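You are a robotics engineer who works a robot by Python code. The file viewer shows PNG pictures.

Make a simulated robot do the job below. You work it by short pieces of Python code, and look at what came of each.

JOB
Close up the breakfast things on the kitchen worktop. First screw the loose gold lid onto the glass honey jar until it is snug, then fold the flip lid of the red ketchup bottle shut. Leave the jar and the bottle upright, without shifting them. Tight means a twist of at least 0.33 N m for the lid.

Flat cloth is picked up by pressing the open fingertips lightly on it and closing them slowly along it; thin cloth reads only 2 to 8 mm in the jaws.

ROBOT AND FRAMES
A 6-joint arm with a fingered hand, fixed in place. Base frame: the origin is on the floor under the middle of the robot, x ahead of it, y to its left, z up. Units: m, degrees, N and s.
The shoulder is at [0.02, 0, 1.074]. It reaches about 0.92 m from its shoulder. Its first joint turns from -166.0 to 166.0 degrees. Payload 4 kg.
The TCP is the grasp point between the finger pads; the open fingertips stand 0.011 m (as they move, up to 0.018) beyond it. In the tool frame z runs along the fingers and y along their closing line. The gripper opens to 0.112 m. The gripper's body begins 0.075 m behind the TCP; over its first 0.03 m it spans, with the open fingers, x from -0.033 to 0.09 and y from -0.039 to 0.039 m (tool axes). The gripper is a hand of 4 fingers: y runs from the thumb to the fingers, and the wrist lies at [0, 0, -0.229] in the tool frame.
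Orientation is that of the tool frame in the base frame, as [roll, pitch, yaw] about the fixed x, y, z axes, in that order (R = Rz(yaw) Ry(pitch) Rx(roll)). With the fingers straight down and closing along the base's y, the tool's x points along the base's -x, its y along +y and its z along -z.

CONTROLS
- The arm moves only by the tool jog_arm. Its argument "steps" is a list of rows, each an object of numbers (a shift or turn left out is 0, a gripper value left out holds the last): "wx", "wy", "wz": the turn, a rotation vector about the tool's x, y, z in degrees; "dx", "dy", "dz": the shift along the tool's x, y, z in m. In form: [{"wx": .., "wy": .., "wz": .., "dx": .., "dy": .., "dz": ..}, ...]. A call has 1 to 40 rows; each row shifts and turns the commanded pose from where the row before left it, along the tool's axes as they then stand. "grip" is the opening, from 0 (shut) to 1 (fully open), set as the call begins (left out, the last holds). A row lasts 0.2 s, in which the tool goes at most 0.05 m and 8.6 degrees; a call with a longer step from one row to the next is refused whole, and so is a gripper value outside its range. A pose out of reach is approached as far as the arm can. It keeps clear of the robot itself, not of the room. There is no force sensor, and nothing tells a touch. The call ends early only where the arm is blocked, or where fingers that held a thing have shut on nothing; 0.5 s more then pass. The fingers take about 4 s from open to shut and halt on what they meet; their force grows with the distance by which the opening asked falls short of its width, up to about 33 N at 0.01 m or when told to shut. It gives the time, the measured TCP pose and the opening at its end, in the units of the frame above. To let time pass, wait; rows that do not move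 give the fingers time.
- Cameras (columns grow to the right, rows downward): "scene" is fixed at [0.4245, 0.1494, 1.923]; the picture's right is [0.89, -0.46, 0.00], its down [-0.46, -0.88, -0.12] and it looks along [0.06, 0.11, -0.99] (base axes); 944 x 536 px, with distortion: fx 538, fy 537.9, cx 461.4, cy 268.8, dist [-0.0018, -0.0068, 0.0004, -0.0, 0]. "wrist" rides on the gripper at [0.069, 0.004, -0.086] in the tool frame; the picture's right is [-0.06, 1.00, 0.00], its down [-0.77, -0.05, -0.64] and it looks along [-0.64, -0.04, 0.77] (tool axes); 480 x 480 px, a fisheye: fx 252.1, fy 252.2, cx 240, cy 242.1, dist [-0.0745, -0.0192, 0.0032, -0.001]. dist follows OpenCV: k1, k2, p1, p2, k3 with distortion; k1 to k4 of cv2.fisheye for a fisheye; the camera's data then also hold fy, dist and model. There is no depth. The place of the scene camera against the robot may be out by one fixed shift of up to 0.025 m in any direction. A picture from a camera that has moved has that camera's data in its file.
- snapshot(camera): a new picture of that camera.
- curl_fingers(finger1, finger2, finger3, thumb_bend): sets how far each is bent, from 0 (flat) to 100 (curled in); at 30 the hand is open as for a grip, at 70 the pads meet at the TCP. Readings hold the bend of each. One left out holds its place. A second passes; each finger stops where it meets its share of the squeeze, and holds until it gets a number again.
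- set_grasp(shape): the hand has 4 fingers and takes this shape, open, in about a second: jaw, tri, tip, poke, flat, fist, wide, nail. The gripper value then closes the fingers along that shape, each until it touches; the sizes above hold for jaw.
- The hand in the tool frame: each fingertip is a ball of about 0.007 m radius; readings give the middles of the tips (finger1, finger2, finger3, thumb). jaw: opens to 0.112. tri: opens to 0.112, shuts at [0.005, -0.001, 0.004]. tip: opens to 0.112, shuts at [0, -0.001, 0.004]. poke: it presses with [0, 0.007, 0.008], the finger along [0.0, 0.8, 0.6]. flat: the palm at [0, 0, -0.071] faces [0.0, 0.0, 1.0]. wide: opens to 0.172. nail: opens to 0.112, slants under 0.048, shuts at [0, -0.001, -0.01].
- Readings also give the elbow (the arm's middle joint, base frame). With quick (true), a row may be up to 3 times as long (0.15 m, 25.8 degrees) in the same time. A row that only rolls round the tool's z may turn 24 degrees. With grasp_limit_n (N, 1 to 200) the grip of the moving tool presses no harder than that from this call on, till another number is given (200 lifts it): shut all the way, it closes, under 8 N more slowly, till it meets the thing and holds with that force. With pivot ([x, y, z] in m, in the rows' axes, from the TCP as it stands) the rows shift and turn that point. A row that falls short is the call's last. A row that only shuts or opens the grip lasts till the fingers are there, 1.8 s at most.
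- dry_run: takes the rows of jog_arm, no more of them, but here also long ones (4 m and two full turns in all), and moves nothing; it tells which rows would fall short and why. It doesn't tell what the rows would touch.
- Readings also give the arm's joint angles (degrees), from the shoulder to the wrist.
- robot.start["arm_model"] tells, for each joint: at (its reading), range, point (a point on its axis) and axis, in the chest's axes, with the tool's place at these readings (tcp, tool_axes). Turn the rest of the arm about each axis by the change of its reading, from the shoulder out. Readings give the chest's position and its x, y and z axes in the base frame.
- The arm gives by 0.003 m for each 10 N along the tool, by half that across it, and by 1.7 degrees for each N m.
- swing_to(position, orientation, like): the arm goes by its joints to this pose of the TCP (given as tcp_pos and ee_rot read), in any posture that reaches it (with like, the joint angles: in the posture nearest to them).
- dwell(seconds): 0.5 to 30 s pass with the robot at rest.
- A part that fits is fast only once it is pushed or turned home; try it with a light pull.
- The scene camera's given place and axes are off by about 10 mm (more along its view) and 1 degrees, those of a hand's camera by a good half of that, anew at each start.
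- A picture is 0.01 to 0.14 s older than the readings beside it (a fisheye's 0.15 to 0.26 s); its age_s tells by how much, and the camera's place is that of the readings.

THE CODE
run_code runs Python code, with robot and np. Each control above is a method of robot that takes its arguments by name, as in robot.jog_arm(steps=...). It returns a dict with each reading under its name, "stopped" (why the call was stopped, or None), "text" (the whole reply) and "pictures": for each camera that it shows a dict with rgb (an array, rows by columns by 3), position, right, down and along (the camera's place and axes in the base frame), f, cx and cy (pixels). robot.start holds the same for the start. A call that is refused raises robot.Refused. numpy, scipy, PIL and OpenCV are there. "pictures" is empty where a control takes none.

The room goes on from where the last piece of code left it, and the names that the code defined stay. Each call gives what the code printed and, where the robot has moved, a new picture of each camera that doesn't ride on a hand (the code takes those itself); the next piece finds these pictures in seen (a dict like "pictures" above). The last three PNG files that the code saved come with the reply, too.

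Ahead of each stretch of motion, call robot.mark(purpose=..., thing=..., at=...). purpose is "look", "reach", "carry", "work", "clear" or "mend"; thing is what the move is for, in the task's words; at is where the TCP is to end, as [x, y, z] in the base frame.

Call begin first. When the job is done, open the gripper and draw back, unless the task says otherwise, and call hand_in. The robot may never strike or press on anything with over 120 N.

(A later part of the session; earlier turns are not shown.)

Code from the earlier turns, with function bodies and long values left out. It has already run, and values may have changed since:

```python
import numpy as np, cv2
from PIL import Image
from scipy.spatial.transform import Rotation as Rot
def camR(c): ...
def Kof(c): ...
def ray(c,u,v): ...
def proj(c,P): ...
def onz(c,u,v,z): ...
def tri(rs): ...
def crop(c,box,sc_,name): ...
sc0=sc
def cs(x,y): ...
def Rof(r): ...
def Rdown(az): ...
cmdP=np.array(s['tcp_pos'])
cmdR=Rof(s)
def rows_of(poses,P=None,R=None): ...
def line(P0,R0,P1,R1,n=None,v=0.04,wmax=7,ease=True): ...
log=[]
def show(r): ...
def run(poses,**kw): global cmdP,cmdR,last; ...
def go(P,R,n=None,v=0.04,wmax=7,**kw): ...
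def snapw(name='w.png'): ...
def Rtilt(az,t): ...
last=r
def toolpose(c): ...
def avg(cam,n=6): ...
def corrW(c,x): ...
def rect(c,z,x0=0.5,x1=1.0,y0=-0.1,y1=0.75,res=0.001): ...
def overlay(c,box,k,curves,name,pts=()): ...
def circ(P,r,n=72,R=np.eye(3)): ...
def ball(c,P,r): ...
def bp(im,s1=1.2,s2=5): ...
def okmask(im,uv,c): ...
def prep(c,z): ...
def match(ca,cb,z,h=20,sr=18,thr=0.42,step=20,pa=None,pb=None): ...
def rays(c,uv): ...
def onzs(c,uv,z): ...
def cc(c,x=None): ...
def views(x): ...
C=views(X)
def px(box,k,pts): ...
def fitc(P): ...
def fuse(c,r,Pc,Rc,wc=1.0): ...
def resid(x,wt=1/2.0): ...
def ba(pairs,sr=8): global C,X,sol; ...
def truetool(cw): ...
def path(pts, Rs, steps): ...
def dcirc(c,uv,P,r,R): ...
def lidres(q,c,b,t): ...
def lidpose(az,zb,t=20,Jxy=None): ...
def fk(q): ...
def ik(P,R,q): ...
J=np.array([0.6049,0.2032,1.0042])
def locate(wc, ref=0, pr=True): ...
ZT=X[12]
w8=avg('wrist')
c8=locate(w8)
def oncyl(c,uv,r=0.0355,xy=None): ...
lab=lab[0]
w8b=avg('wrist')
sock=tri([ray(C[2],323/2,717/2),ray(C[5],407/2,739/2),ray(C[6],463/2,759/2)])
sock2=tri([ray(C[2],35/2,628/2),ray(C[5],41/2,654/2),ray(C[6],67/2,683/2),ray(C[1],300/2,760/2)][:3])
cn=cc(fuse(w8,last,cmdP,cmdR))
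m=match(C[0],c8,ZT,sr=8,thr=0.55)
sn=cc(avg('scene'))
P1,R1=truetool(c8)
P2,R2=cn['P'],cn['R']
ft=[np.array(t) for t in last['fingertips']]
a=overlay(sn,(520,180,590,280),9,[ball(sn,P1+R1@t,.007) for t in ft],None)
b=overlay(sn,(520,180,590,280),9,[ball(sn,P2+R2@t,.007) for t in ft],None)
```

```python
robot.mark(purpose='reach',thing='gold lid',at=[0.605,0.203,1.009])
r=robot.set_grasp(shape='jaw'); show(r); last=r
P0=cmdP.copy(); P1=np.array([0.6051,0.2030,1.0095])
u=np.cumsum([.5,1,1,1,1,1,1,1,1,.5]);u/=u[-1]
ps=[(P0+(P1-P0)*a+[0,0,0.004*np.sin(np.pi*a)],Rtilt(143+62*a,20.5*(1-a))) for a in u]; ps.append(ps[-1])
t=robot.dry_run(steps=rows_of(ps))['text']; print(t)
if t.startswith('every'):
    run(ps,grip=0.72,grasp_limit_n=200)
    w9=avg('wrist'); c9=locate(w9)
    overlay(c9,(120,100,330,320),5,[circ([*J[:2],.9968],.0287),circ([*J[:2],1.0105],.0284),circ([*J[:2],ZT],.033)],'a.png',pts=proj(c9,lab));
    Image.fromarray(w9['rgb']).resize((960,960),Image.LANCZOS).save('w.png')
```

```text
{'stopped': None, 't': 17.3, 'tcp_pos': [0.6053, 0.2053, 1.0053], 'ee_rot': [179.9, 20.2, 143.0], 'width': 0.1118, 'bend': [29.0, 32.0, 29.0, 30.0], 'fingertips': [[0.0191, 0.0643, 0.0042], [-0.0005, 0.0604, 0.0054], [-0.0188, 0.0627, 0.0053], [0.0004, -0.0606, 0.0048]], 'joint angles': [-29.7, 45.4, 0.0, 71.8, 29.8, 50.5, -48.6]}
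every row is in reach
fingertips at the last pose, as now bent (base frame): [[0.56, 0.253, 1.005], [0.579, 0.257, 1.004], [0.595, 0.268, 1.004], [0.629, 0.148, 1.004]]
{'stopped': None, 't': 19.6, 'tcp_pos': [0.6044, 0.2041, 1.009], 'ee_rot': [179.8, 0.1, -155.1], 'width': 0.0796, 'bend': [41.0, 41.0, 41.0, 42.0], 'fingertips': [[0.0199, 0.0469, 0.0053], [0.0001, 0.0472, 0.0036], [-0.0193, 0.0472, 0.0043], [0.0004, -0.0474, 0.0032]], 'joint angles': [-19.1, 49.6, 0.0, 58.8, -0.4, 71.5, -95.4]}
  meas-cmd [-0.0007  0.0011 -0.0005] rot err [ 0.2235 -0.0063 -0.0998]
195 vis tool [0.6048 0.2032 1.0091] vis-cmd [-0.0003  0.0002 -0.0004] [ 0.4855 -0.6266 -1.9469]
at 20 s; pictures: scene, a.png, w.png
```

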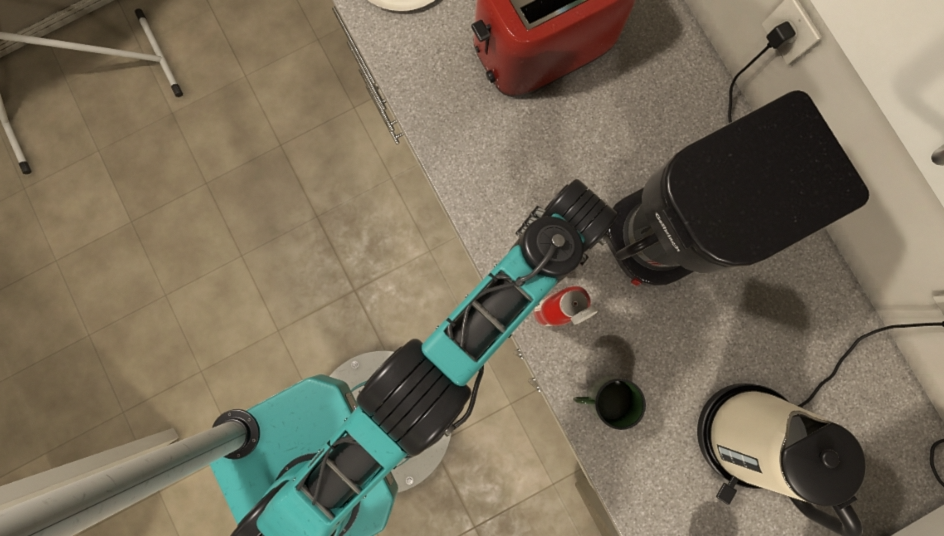

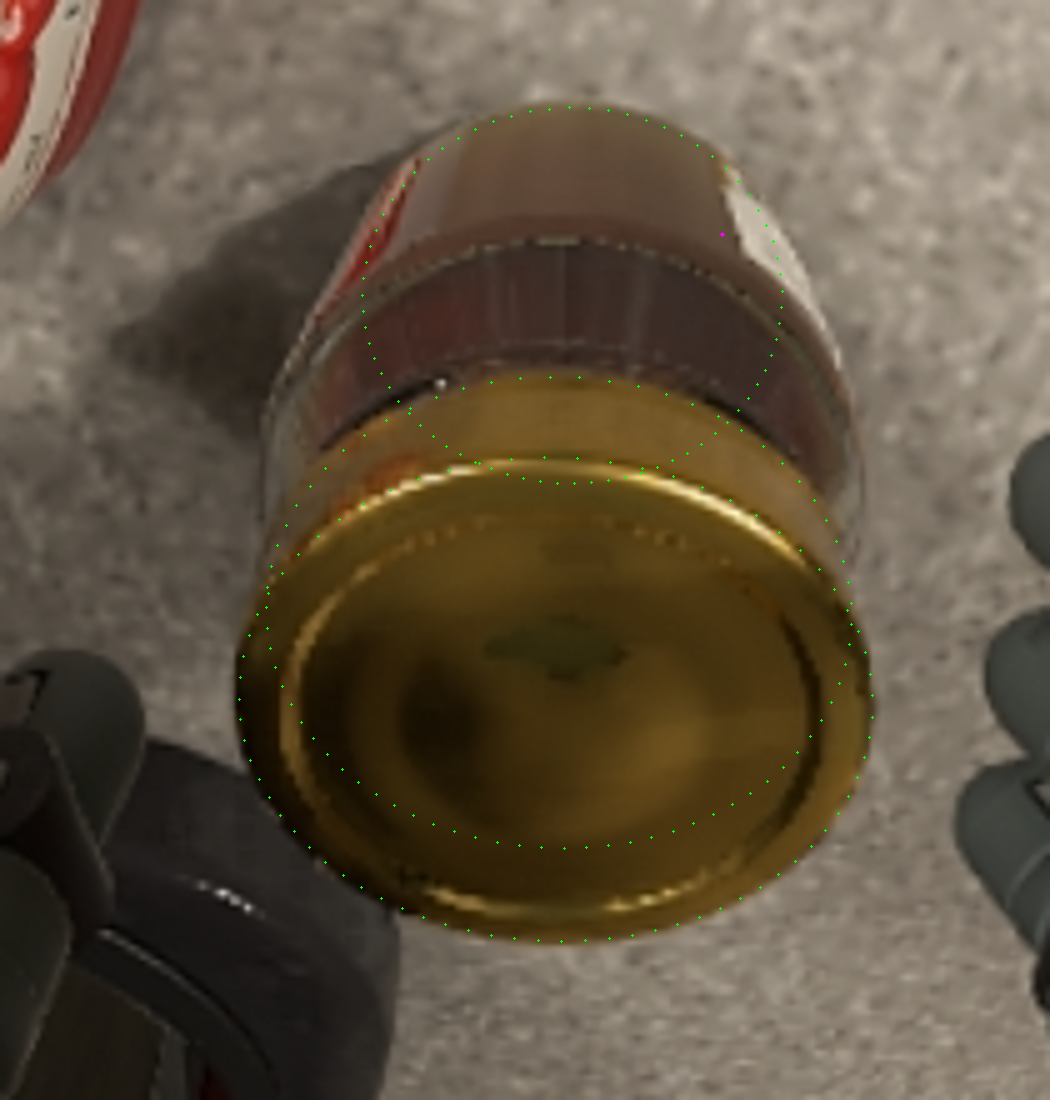

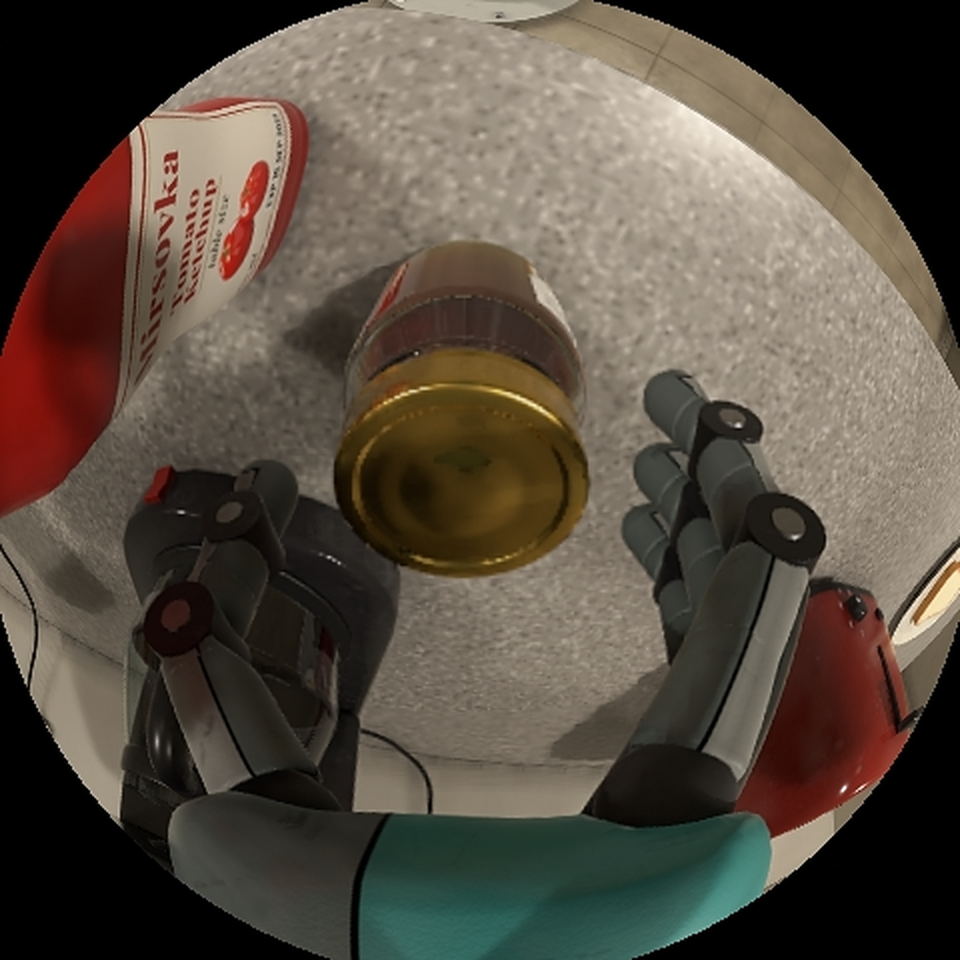

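```python
r=run([(cmdP.copy(),cmdR.copy())]*2,grip=0.0)
def lidfit_overlay(c,zb,name='a.png',xy=None,extra=()):
    xy=J[:2] if xy is None else xy
    return overlay(c,(90,100,370,320),4,[circ([*xy,zb],.0287),circ([*xy,zb+.0137],.0284),circ([*J[:2],ZT],.033)]+list(extra),name,pts=proj(c,lab))
w10=avg('wrist'); c10=locate(w10); P,R=truetool(c10)
lidfit_overlay(c10,.9968,extra=[ball(c10,P+R@np.array(t),.007) for t in last['fingertips']]);
```

```text
{'stopped': None, 't': 22.0, 'tcp_pos': [0.6045, 0.2042, 1.0086], 'ee_rot': [179.7, 0.1, -155.2], 'width': 0.0476, 'bend': [55.0, 51.0, 55.0, 52.0], 'fingertips': [[0.0193, 0.0272, 0.0036], [-0.0004, 0.0328, 0.0035], [-0.0189, 0.0264, 0.0036], [-0.0002, -0.0328, 0.003]], 'joint angles': [-19.0, 49.7, 0.0, 58.7, -0.8, 71.5, -95.1]}
  meas-cmd [-0.0006  0.0012 -0.0009] rot err [ 0.3142  0.0356 -0.1997]
188 vis tool [0.6048 0.2034 1.0079] vis-cmd [-0.0003  0.0004 -0.0016] [ 0.3605 -0.0504 -0.192 ]
at 22 s; pictures: scene, a.png
```

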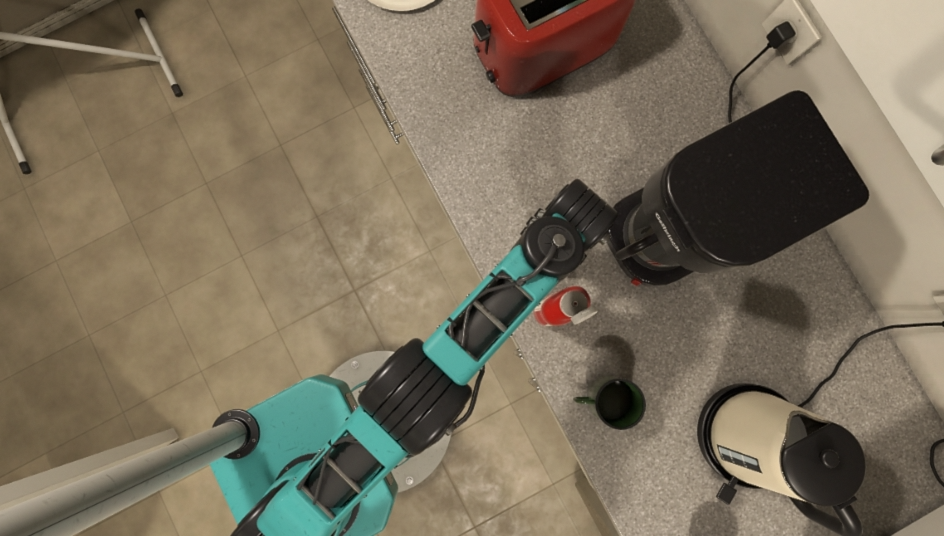

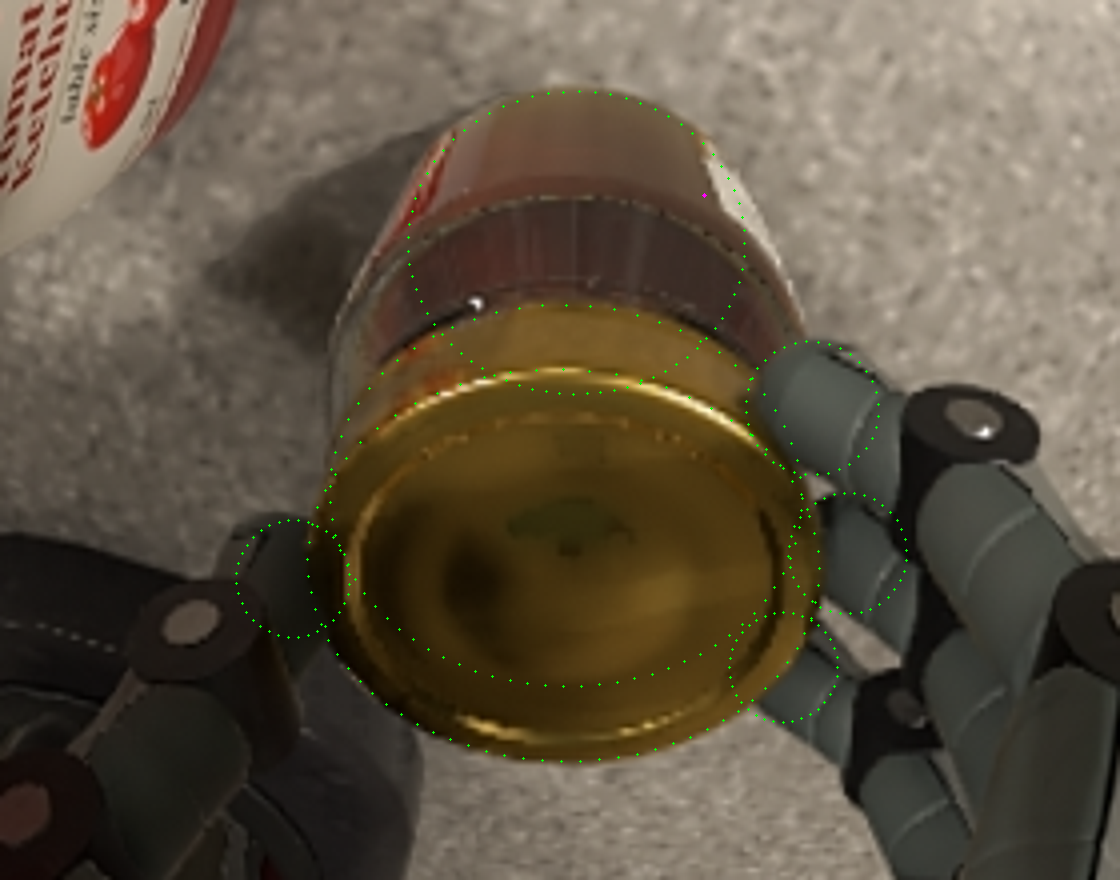

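```python
robot.mark(purpose='work',thing='gold lid',at=[0.605,0.203,1.002])
Pg=cmdP.copy()
def screw(az,dz): return (Pg+[0,0,-dz],Rdown(az))
ps=[screw(205,.003),screw(203,.005)]+[screw(a,.005+(205-a)*.0035/360) for a in [193,177,160,143,126,109,93,81,75]]
run(ps+[ps[-1]])
w11=avg('wrist'); c11=locate(w11); P,R=truetool(c11)
lidfit_overlay(c11,.9955,extra=[ball(c11,P+R@np.array(t),.007) for t in last['fingertips']]);
def unwrap(c,xy=None,r=0.0356):
    xy=J[:2] if xy is None else xy
    az=np.radians(np.arange(-60,260,.25)); z=np.arange(0.975,0.912,-.0003); A,Z=np.meshgrid(az,z)
    Q=np.stack([xy[0]+r*np.cos(A),xy[1]+r*np.sin(A),Z],-1); uv=proj(c,Q.reshape(-1,3)).reshape(*A.shape,2).astype(np.float32)
    im=cv2.remap(c['rgb'],uv[...,0],uv[...,1],cv2.INTER_CUBIC)
    vis=((c['position'][0]-Q[...,0])*np.cos(A)+(c['position'][1]-Q[...,1])*np.sin(A))>0; im[~vis]=0
    for a in range(-60,260,20): cv2.line(im,((a+60)*4,0),((a+60)*4,12),(0,255,0),1); cv2.putText(im,str(a),((a+60)*4+2,12),0,.4,(0,255,0))
    return im
Image.fromarray(np.vstack([unwrap(c) for c in (C[5],c8,c10,c11)])).save('b.png')
```

```text
{'stopped': None, 't': 24.6, 'tcp_pos': [0.6053, 0.2026, 1.0066], 'ee_rot': [179.5, -0.2, 75.3], 'width': 0.0472, 'bend': [55.0, 51.0, 56.0, 52.0], 'fingertips': [[0.0193, 0.0272, 0.0036], [-0.0004, 0.0328, 0.0035], [-0.0189, 0.0264, 0.0036], [-0.0002, -0.0328, 0.003]], 'joint angles': [-19.2, 49.5, 0.0, 59.5, 0.3, 70.5, 33.7]}
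  meas-cmd [ 0.0002 -0.0004  0.0034] rot err [ 0.0652 -0.5346  0.2991]
37 vis tool [0.6057 0.2022 1.0058] vis-cmd [ 0.0006 -0.0008  0.0026] [ 0.0251 -0.2792  2.4694]
at 25 s; pictures: scene, a.png, b.png
```

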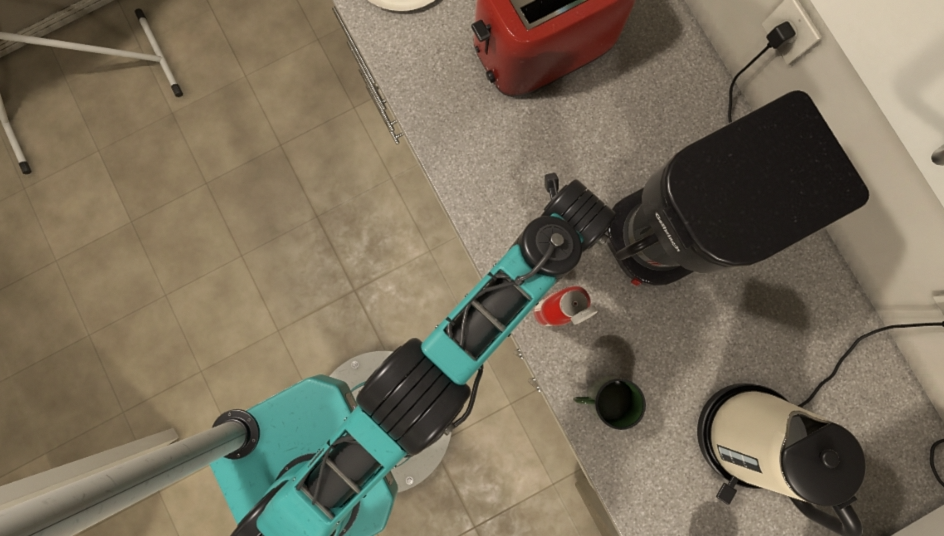

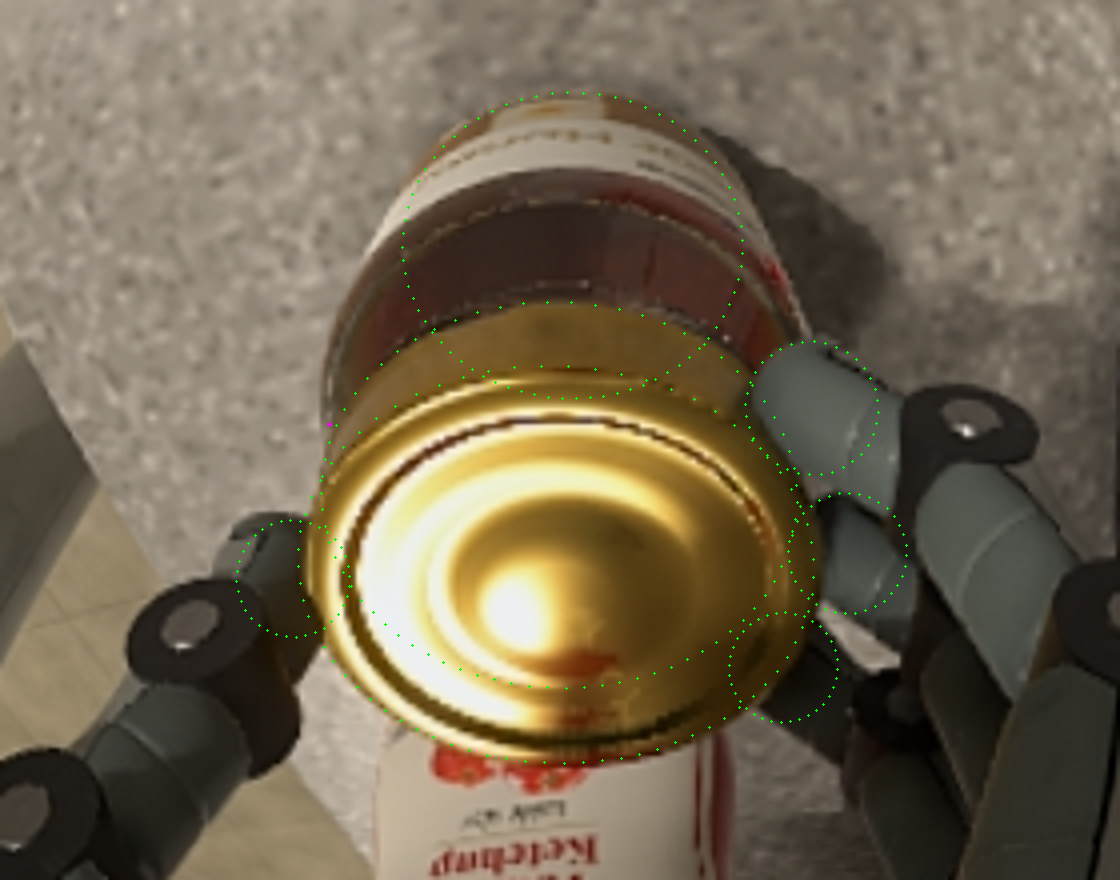

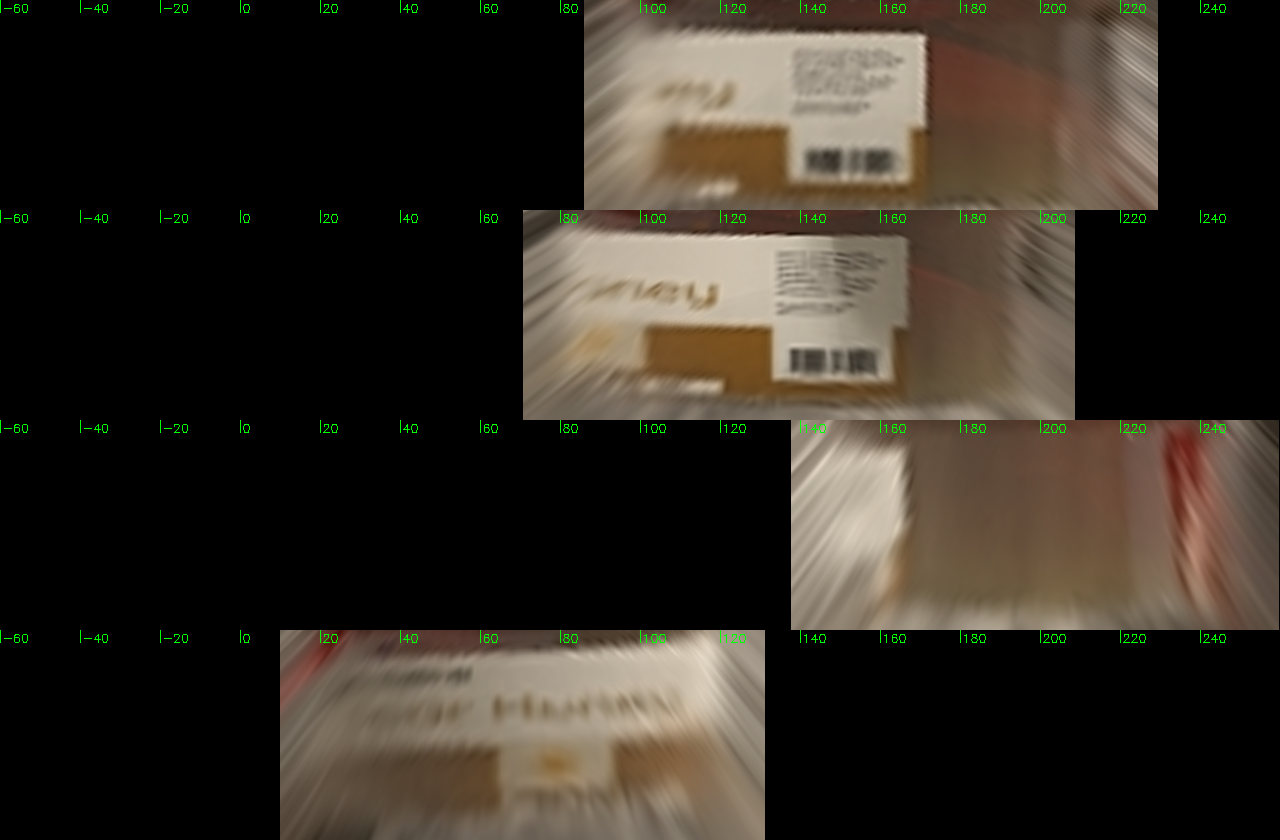

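```python
def sdz(a,p): return p+(205-a)*.0035/360
ps=[screw(75,sdz(75,.008)),screw(75,sdz(75,.010))]+[screw(a,sdz(a,.010)) for a in [67,51,33,15,1,-5]]
run(ps+[ps[-1]]*2)
w12=avg('wrist'); c12=locate(w12); P,R=truetool(c12)
lidfit_overlay(c12,.9947,extra=[ball(c12,P+R@np.array(t),.007) for t in last['fingertips']]);
Image.fromarray(np.vstack([unwrap(c) for c in (c11,c12)])).save('b.png')
Image.fromarray(w12['rgb']).resize((960,960),Image.LANCZOS).save('w.png')
```

```text
{'stopped': None, 't': 26.6, 'tcp_pos': [0.6041, 0.2032, 1.0059], 'ee_rot': [179.9, -0.1, -4.9], 'width': 0.0472, 'bend': [55.0, 51.0, 56.0, 52.0], 'fingertips': [[0.0193, 0.0272, 0.0036], [-0.0004, 0.0328, 0.0035], [-0.0189, 0.0264, 0.0036], [-0.0002, -0.0328, 0.003]], 'joint angles': [-19.3, 49.9, 0.0, 59.0, 0.7, 71.0, 113.5]}
  meas-cmd [-0.001   0.0002  0.0084] rot err [-0.1083 -0.091   0.0999]
92 vis tool [0.6052 0.2014 1.0045] vis-cmd [ 0.0001 -0.0016  0.007 ] [-0.3036 -0.0934  0.3831]
at 27 s; pictures: scene, a.png, b.png, w.png
```

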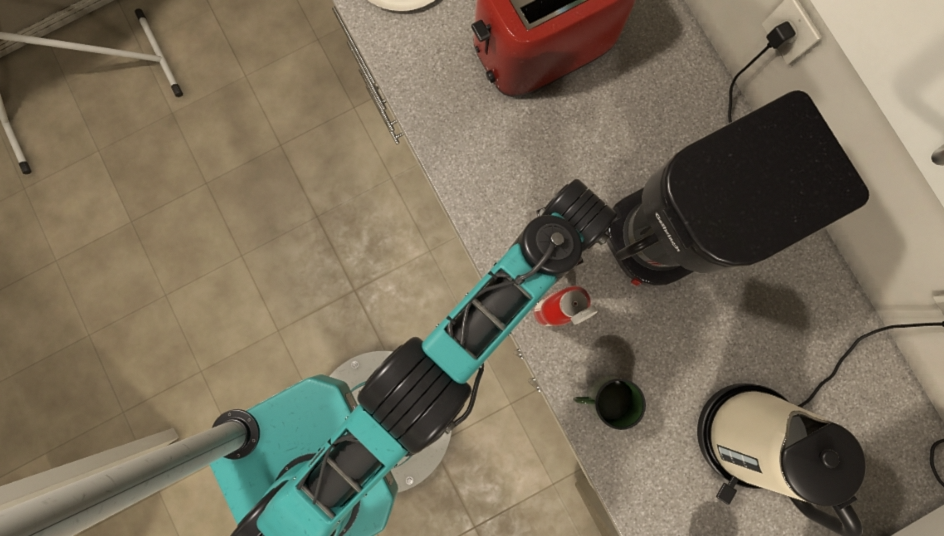

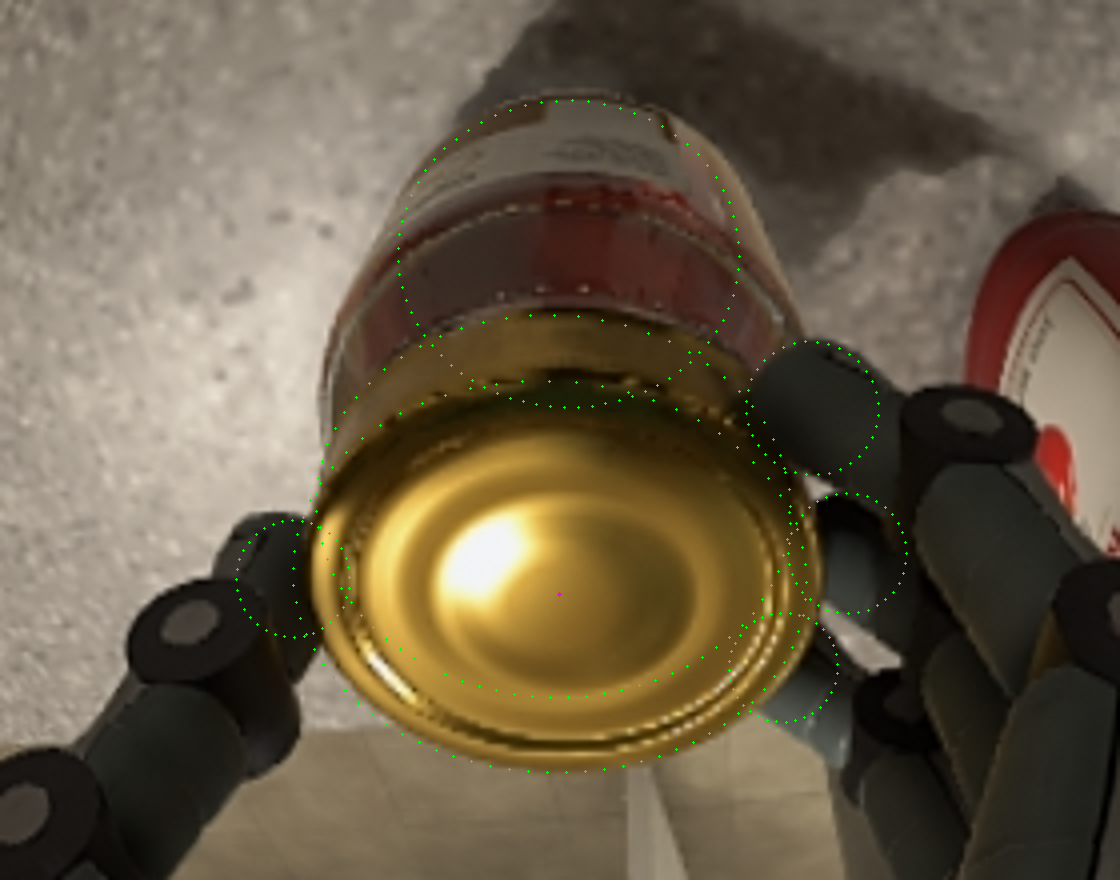

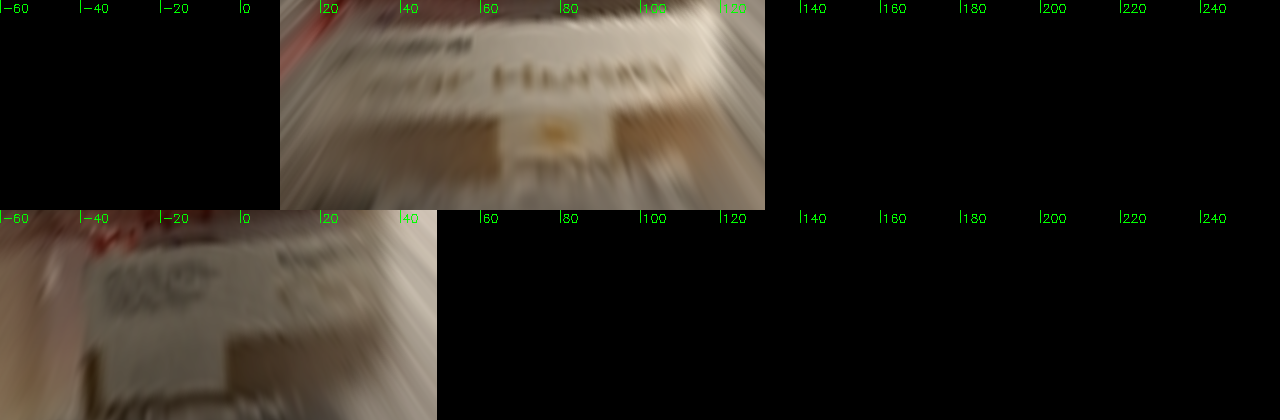

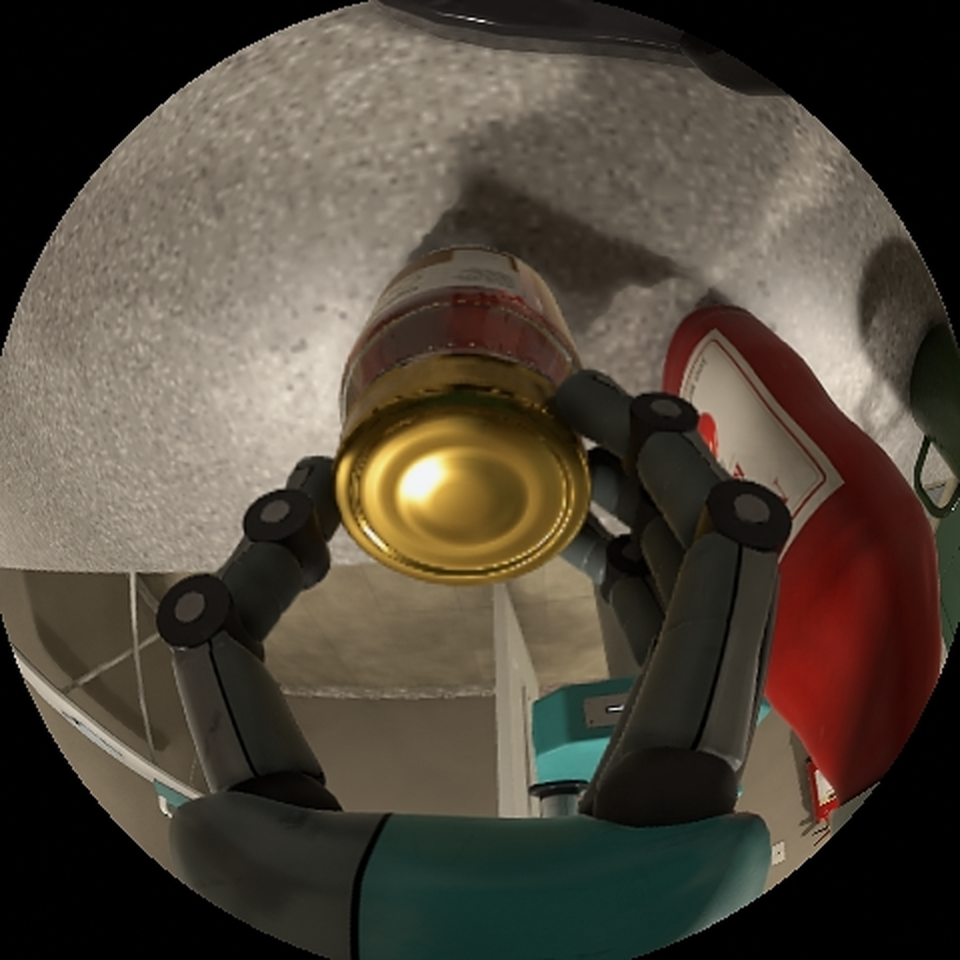

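```python
ps=[screw(-5,sdz(-5,.0135))]+[screw(a,sdz(a,.0135)) for a in [-9,-16,-20]]
r=run(ps+[ps[-1]]*2); print(r['text'])
w13=avg('wrist'); c13=locate(w13); P,R=truetool(c13)
lidfit_overlay(c13,.9945,extra=[ball(c13,P+R@np.array(t),.007) for t in last['fingertips']]);
Image.fromarray(np.vstack([unwrap(c,truetool(c)[0][:2])[:,:700] for c in (c11,c12,c13)])).resize((1400,1260)).save('b.png')
```

```text
{'stopped': None, 't': 27.9, 'tcp_pos': [0.6055, 0.2031, 1.0043], 'ee_rot': [-179.9, -0.2, -19.5], 'width': 0.0472, 'bend': [55.0, 51.0, 56.0, 52.0], 'fingertips': [[0.0184, 0.0279, 0.004], [-0.0004, 0.0328, 0.0035], [-0.0189, 0.0264, 0.0036], [-0.0002, -0.0328, 0.003]], 'joint angles': [-19.1, 50.0, 0.0, 58.8, 0.1, 71.0, 128.6]}
  meas-cmd [0.0004 0.0001 0.0105] rot err [ 0.0265 -0.222   0.5002]
t: 27.9
tcp_pos: [0.6055, 0.2031, 1.0043]
ee_rot: [-179.9, -0.2, -19.5]
width: 0.0472
shape: jaw
bend: [55.0, 51.0, 56.0, 52.0]
fingertips: [[0.0184, 0.0279, 0.004], [-0.0004, 0.0328, 0.0035], [-0.0189, 0.0264, 0.0036], [-0.0002, -0.0328, 0.003]]
joint angles: [-19.1, 50.0, 0.0, 58.8, 0.1, 71.0, 128.6]
elbow: [0.3244, 0.1028, 1.2934]
joints allow a turn about the tool's z of: [40.0, -300.0]
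chest position: [0.0013, -0.0003, 1.0735]
chest axes: [[1.0, 0.0, 0.0004], [0.0, 1.0, 0.0002], [-0.0004, -0.0002, 1.0]]
139 vis tool [0.6052 0.2014 1.0039] vis-cmd [ 0.0001 -0.0016  0.0101] [-0.0859  0.0541  0.6191]
at 28 s; pictures: scene, a.png, b.png
```

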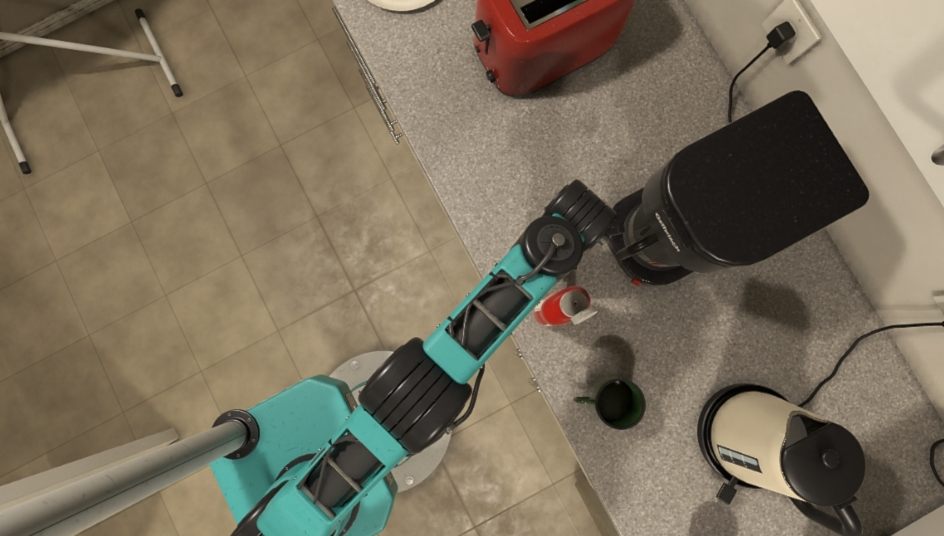

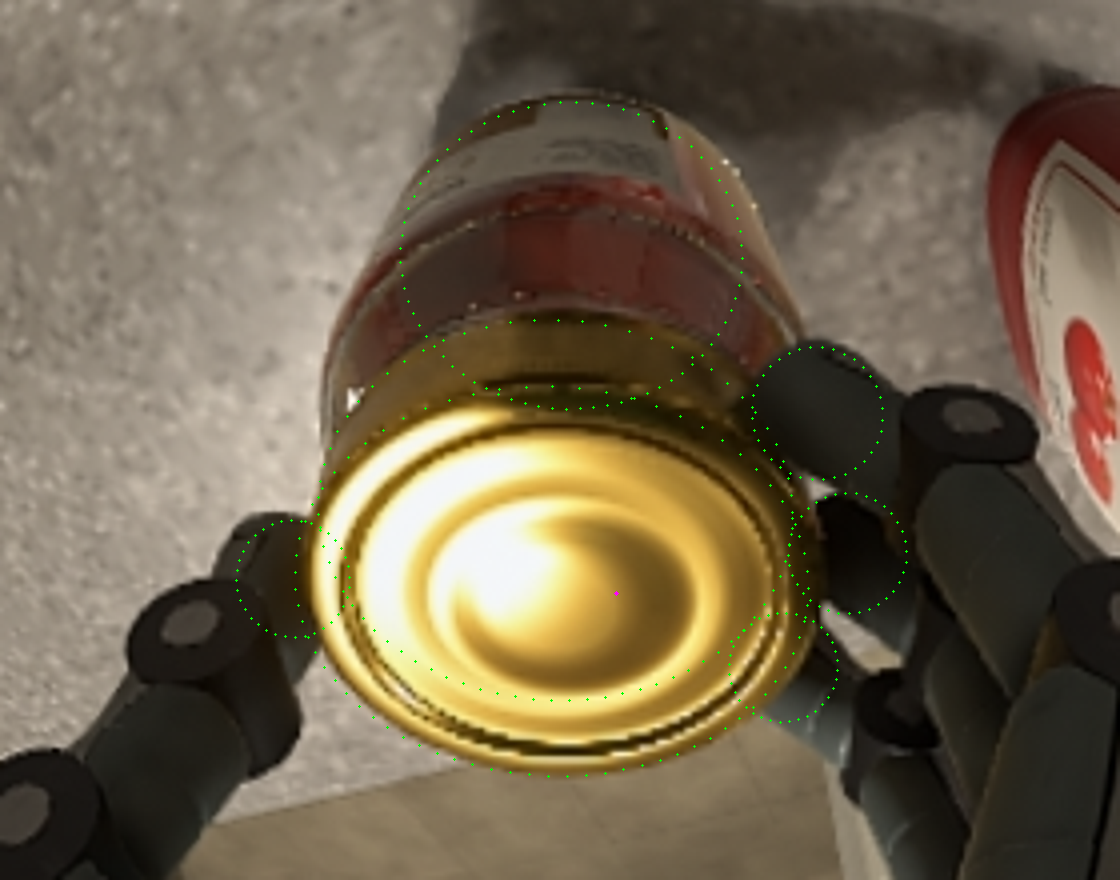

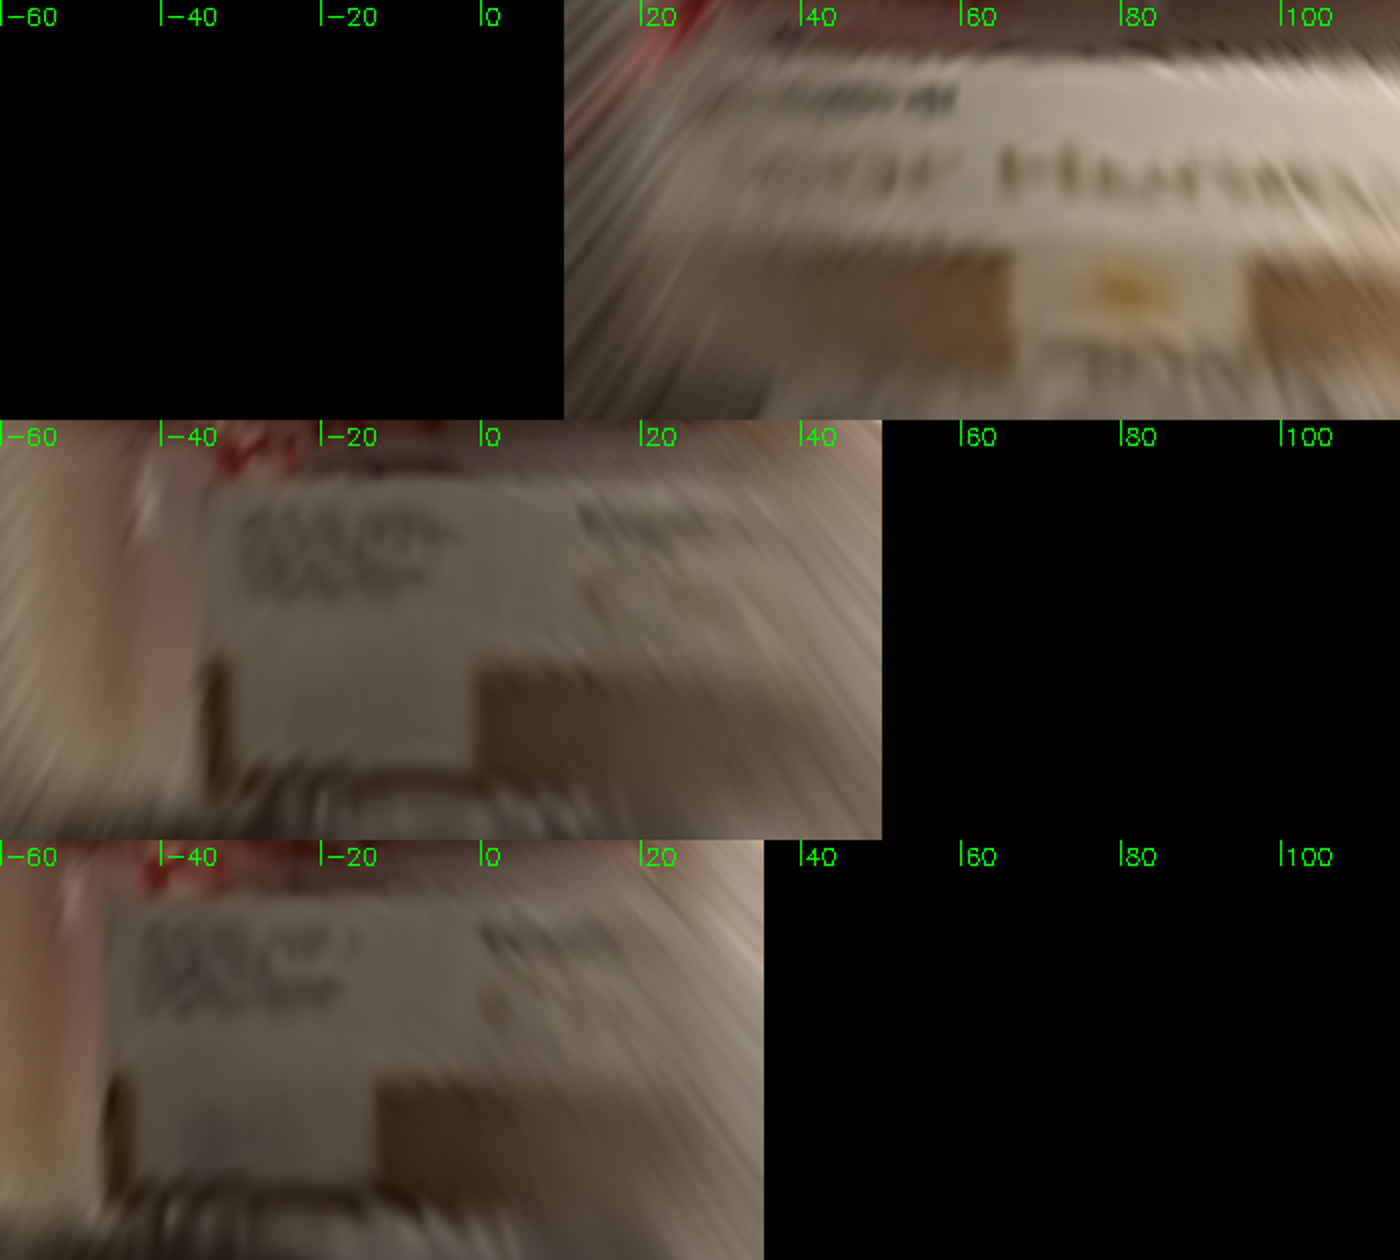

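```python
ps=[screw(-20,sdz(-20,.0165)),screw(-20,sdz(-20,.0195))]+[screw(a,sdz(-20,.0195)) for a in [-23,-27,-30]]
r=run(ps+[ps[-1]]*2)
w14=avg('wrist'); c14=locate(w14); P,R=truetool(c14)
lidfit_overlay(c14,.9945,extra=[ball(c14,P+R@np.array(t),.007) for t in last['fingertips']]);
def labedge(c,lo=-30,hi=15):
    # azimuth of the label's brown edge relative to the hand's x axis
    P,R=truetool(c); azh=np.degrees(np.arctan2(R[1,0],R[0,0])); a=np.arange(lo,hi,.1); A,Z=np.meshgrid(np.radians(a+azh),np.arange(.925,.936,.0005))
    Q=np.stack([P[0]+.0356*np.cos(A),P[1]+.0356*np.sin(A),Z],-1); uv=proj(c,Q.reshape(-1,3)).reshape(*A.shape,2).astype(np.float32)
    g=cv2.remap(c['rgb'].astype(np.float32),uv[...,0],uv[...,1],cv2.INTER_CUBIC)[...,1:].mean((0,2)); d=-np.gradient(cv2.GaussianBlur(g[None],(0,0),6)[0]); d[a<-15]=0
    e=a[d.argmax()]; return round(float(azh),2),round(float(e),2),round(float(azh+e),2)
print([labedge(c,hi=25) for c in (c12,c13,c14)])
```

```text
{'stopped': None, 't': 29.6, 'tcp_pos': [0.605, 0.2032, 1.0004], 'ee_rot': [-179.9, -0.3, -29.6], 'width': 0.0472, 'bend': [56.0, 51.0, 56.0, 51.0], 'fingertips': [[0.0184, 0.0279, 0.004], [-0.0004, 0.0328, 0.0035], [-0.0189, 0.0264, 0.0036], [-0.0002, -0.0328, 0.003]], 'joint angles': [-19.3, 50.1, 0.0, 59.2, 0.7, 70.5, 138.3]}
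  meas-cmd [-0.0001  0.0002  0.0126] rot err [-0.0623 -0.31    0.4003]
139 vis tool [0.6055 0.2016 1.0016] vis-cmd [ 0.0004 -0.0014  0.0138] [-0.2202 -0.0776  0.4606]
[(-4.62, 3.6, -1.02), (-19.38, 6.2, -13.18), (-29.54, 10.4, -19.14)]
at 30 s; pictures: scene, a.png
```

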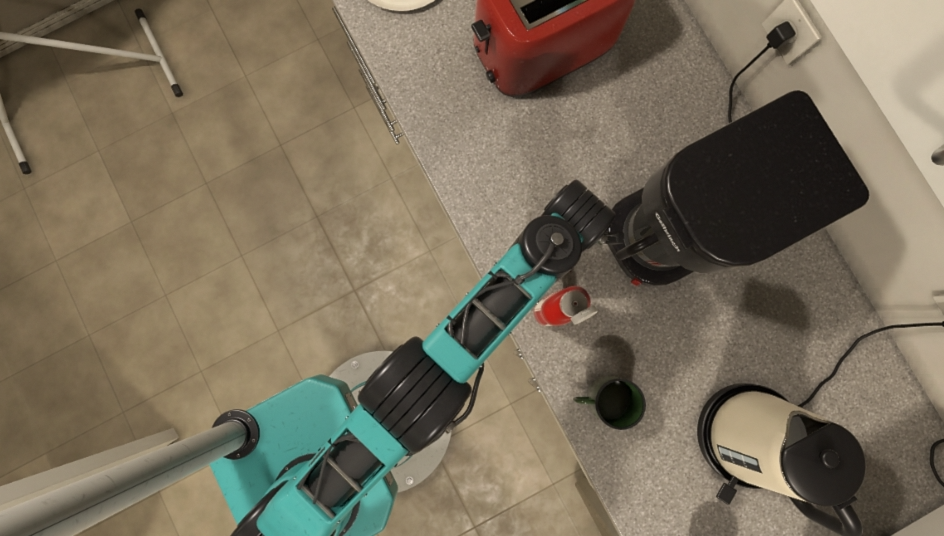

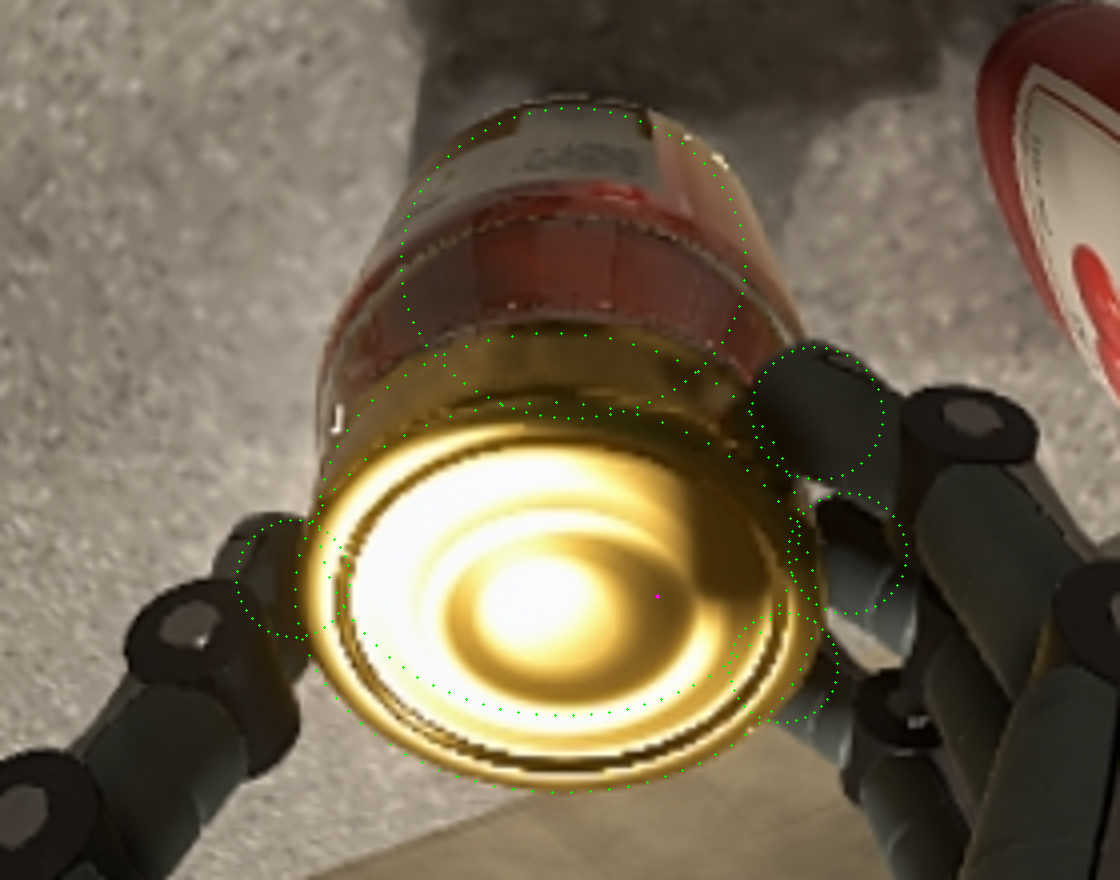

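```python
ps=[(np.array([*Pg[:2],z]),Rdown(-30)) for z in [0.993,0.999,1.002]]
r=run(ps+[ps[-1]]*2)
w15=avg('wrist'); c15=locate(w15); P,R=truetool(c15)
print([labedge(c,hi=25) for c in (c14,c15)])
for wv,l in zip((w10,w11,w12,w13,w14,w15),log[-6:]):
    q=np.array(l[2]['joint angles'])
    print([round(float(Rot.from_matrix(Rx@l[1].T).as_rotvec(degrees=True)[2]),2) for Rx in (toolpose(wv)[1],Rof(l[2]),fk(q)[1])], round(float(fk(q)[0][2]-l[0][2]),4))
lidfit_overlay(c15,.9945,extra=[ball(c15,P+R@np.array(t),.007) for t in last['fingertips']]);
```

```text
{'stopped': None, 't': 30.7, 'tcp_pos': [0.604, 0.2017, 1.0048], 'ee_rot': [179.8, 0.0, -30.1], 'width': 0.0472, 'bend': [56.0, 51.0, 55.0, 52.0], 'fingertips': [[0.0184, 0.0279, 0.004], [-0.0004, 0.0328, 0.0035], [-0.0189, 0.0264, 0.0036], [-0.0002, -0.0328, 0.003]], 'joint angles': [-19.2, 50.2, 0.0, 58.6, 0.3, 71.4, 138.9]}
  meas-cmd [-0.0011 -0.0013  0.0028] rot err [-0.1731  0.1002 -0.1   ]
135 vis tool [0.6054 0.2014 1.0031] vis-cmd [ 0.0003 -0.0016  0.0011] [-0.2245  0.3534  0.1077]
[(-29.54, 10.4, -19.14), (-29.89, 9.9, -19.99)]
[-0.28, -0.2, -0.15] -0.0012
[0.23, 0.3, 0.21] 0.0031
[0.09, 0.1, 0.13] 0.0072
[0.4, 0.5, 0.4] 0.0108
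[0.44, 0.4, 0.33] 0.0136
[-0.0, -0.1, 0.01] 0.0015
at 31 s; pictures: scene, a.png
```

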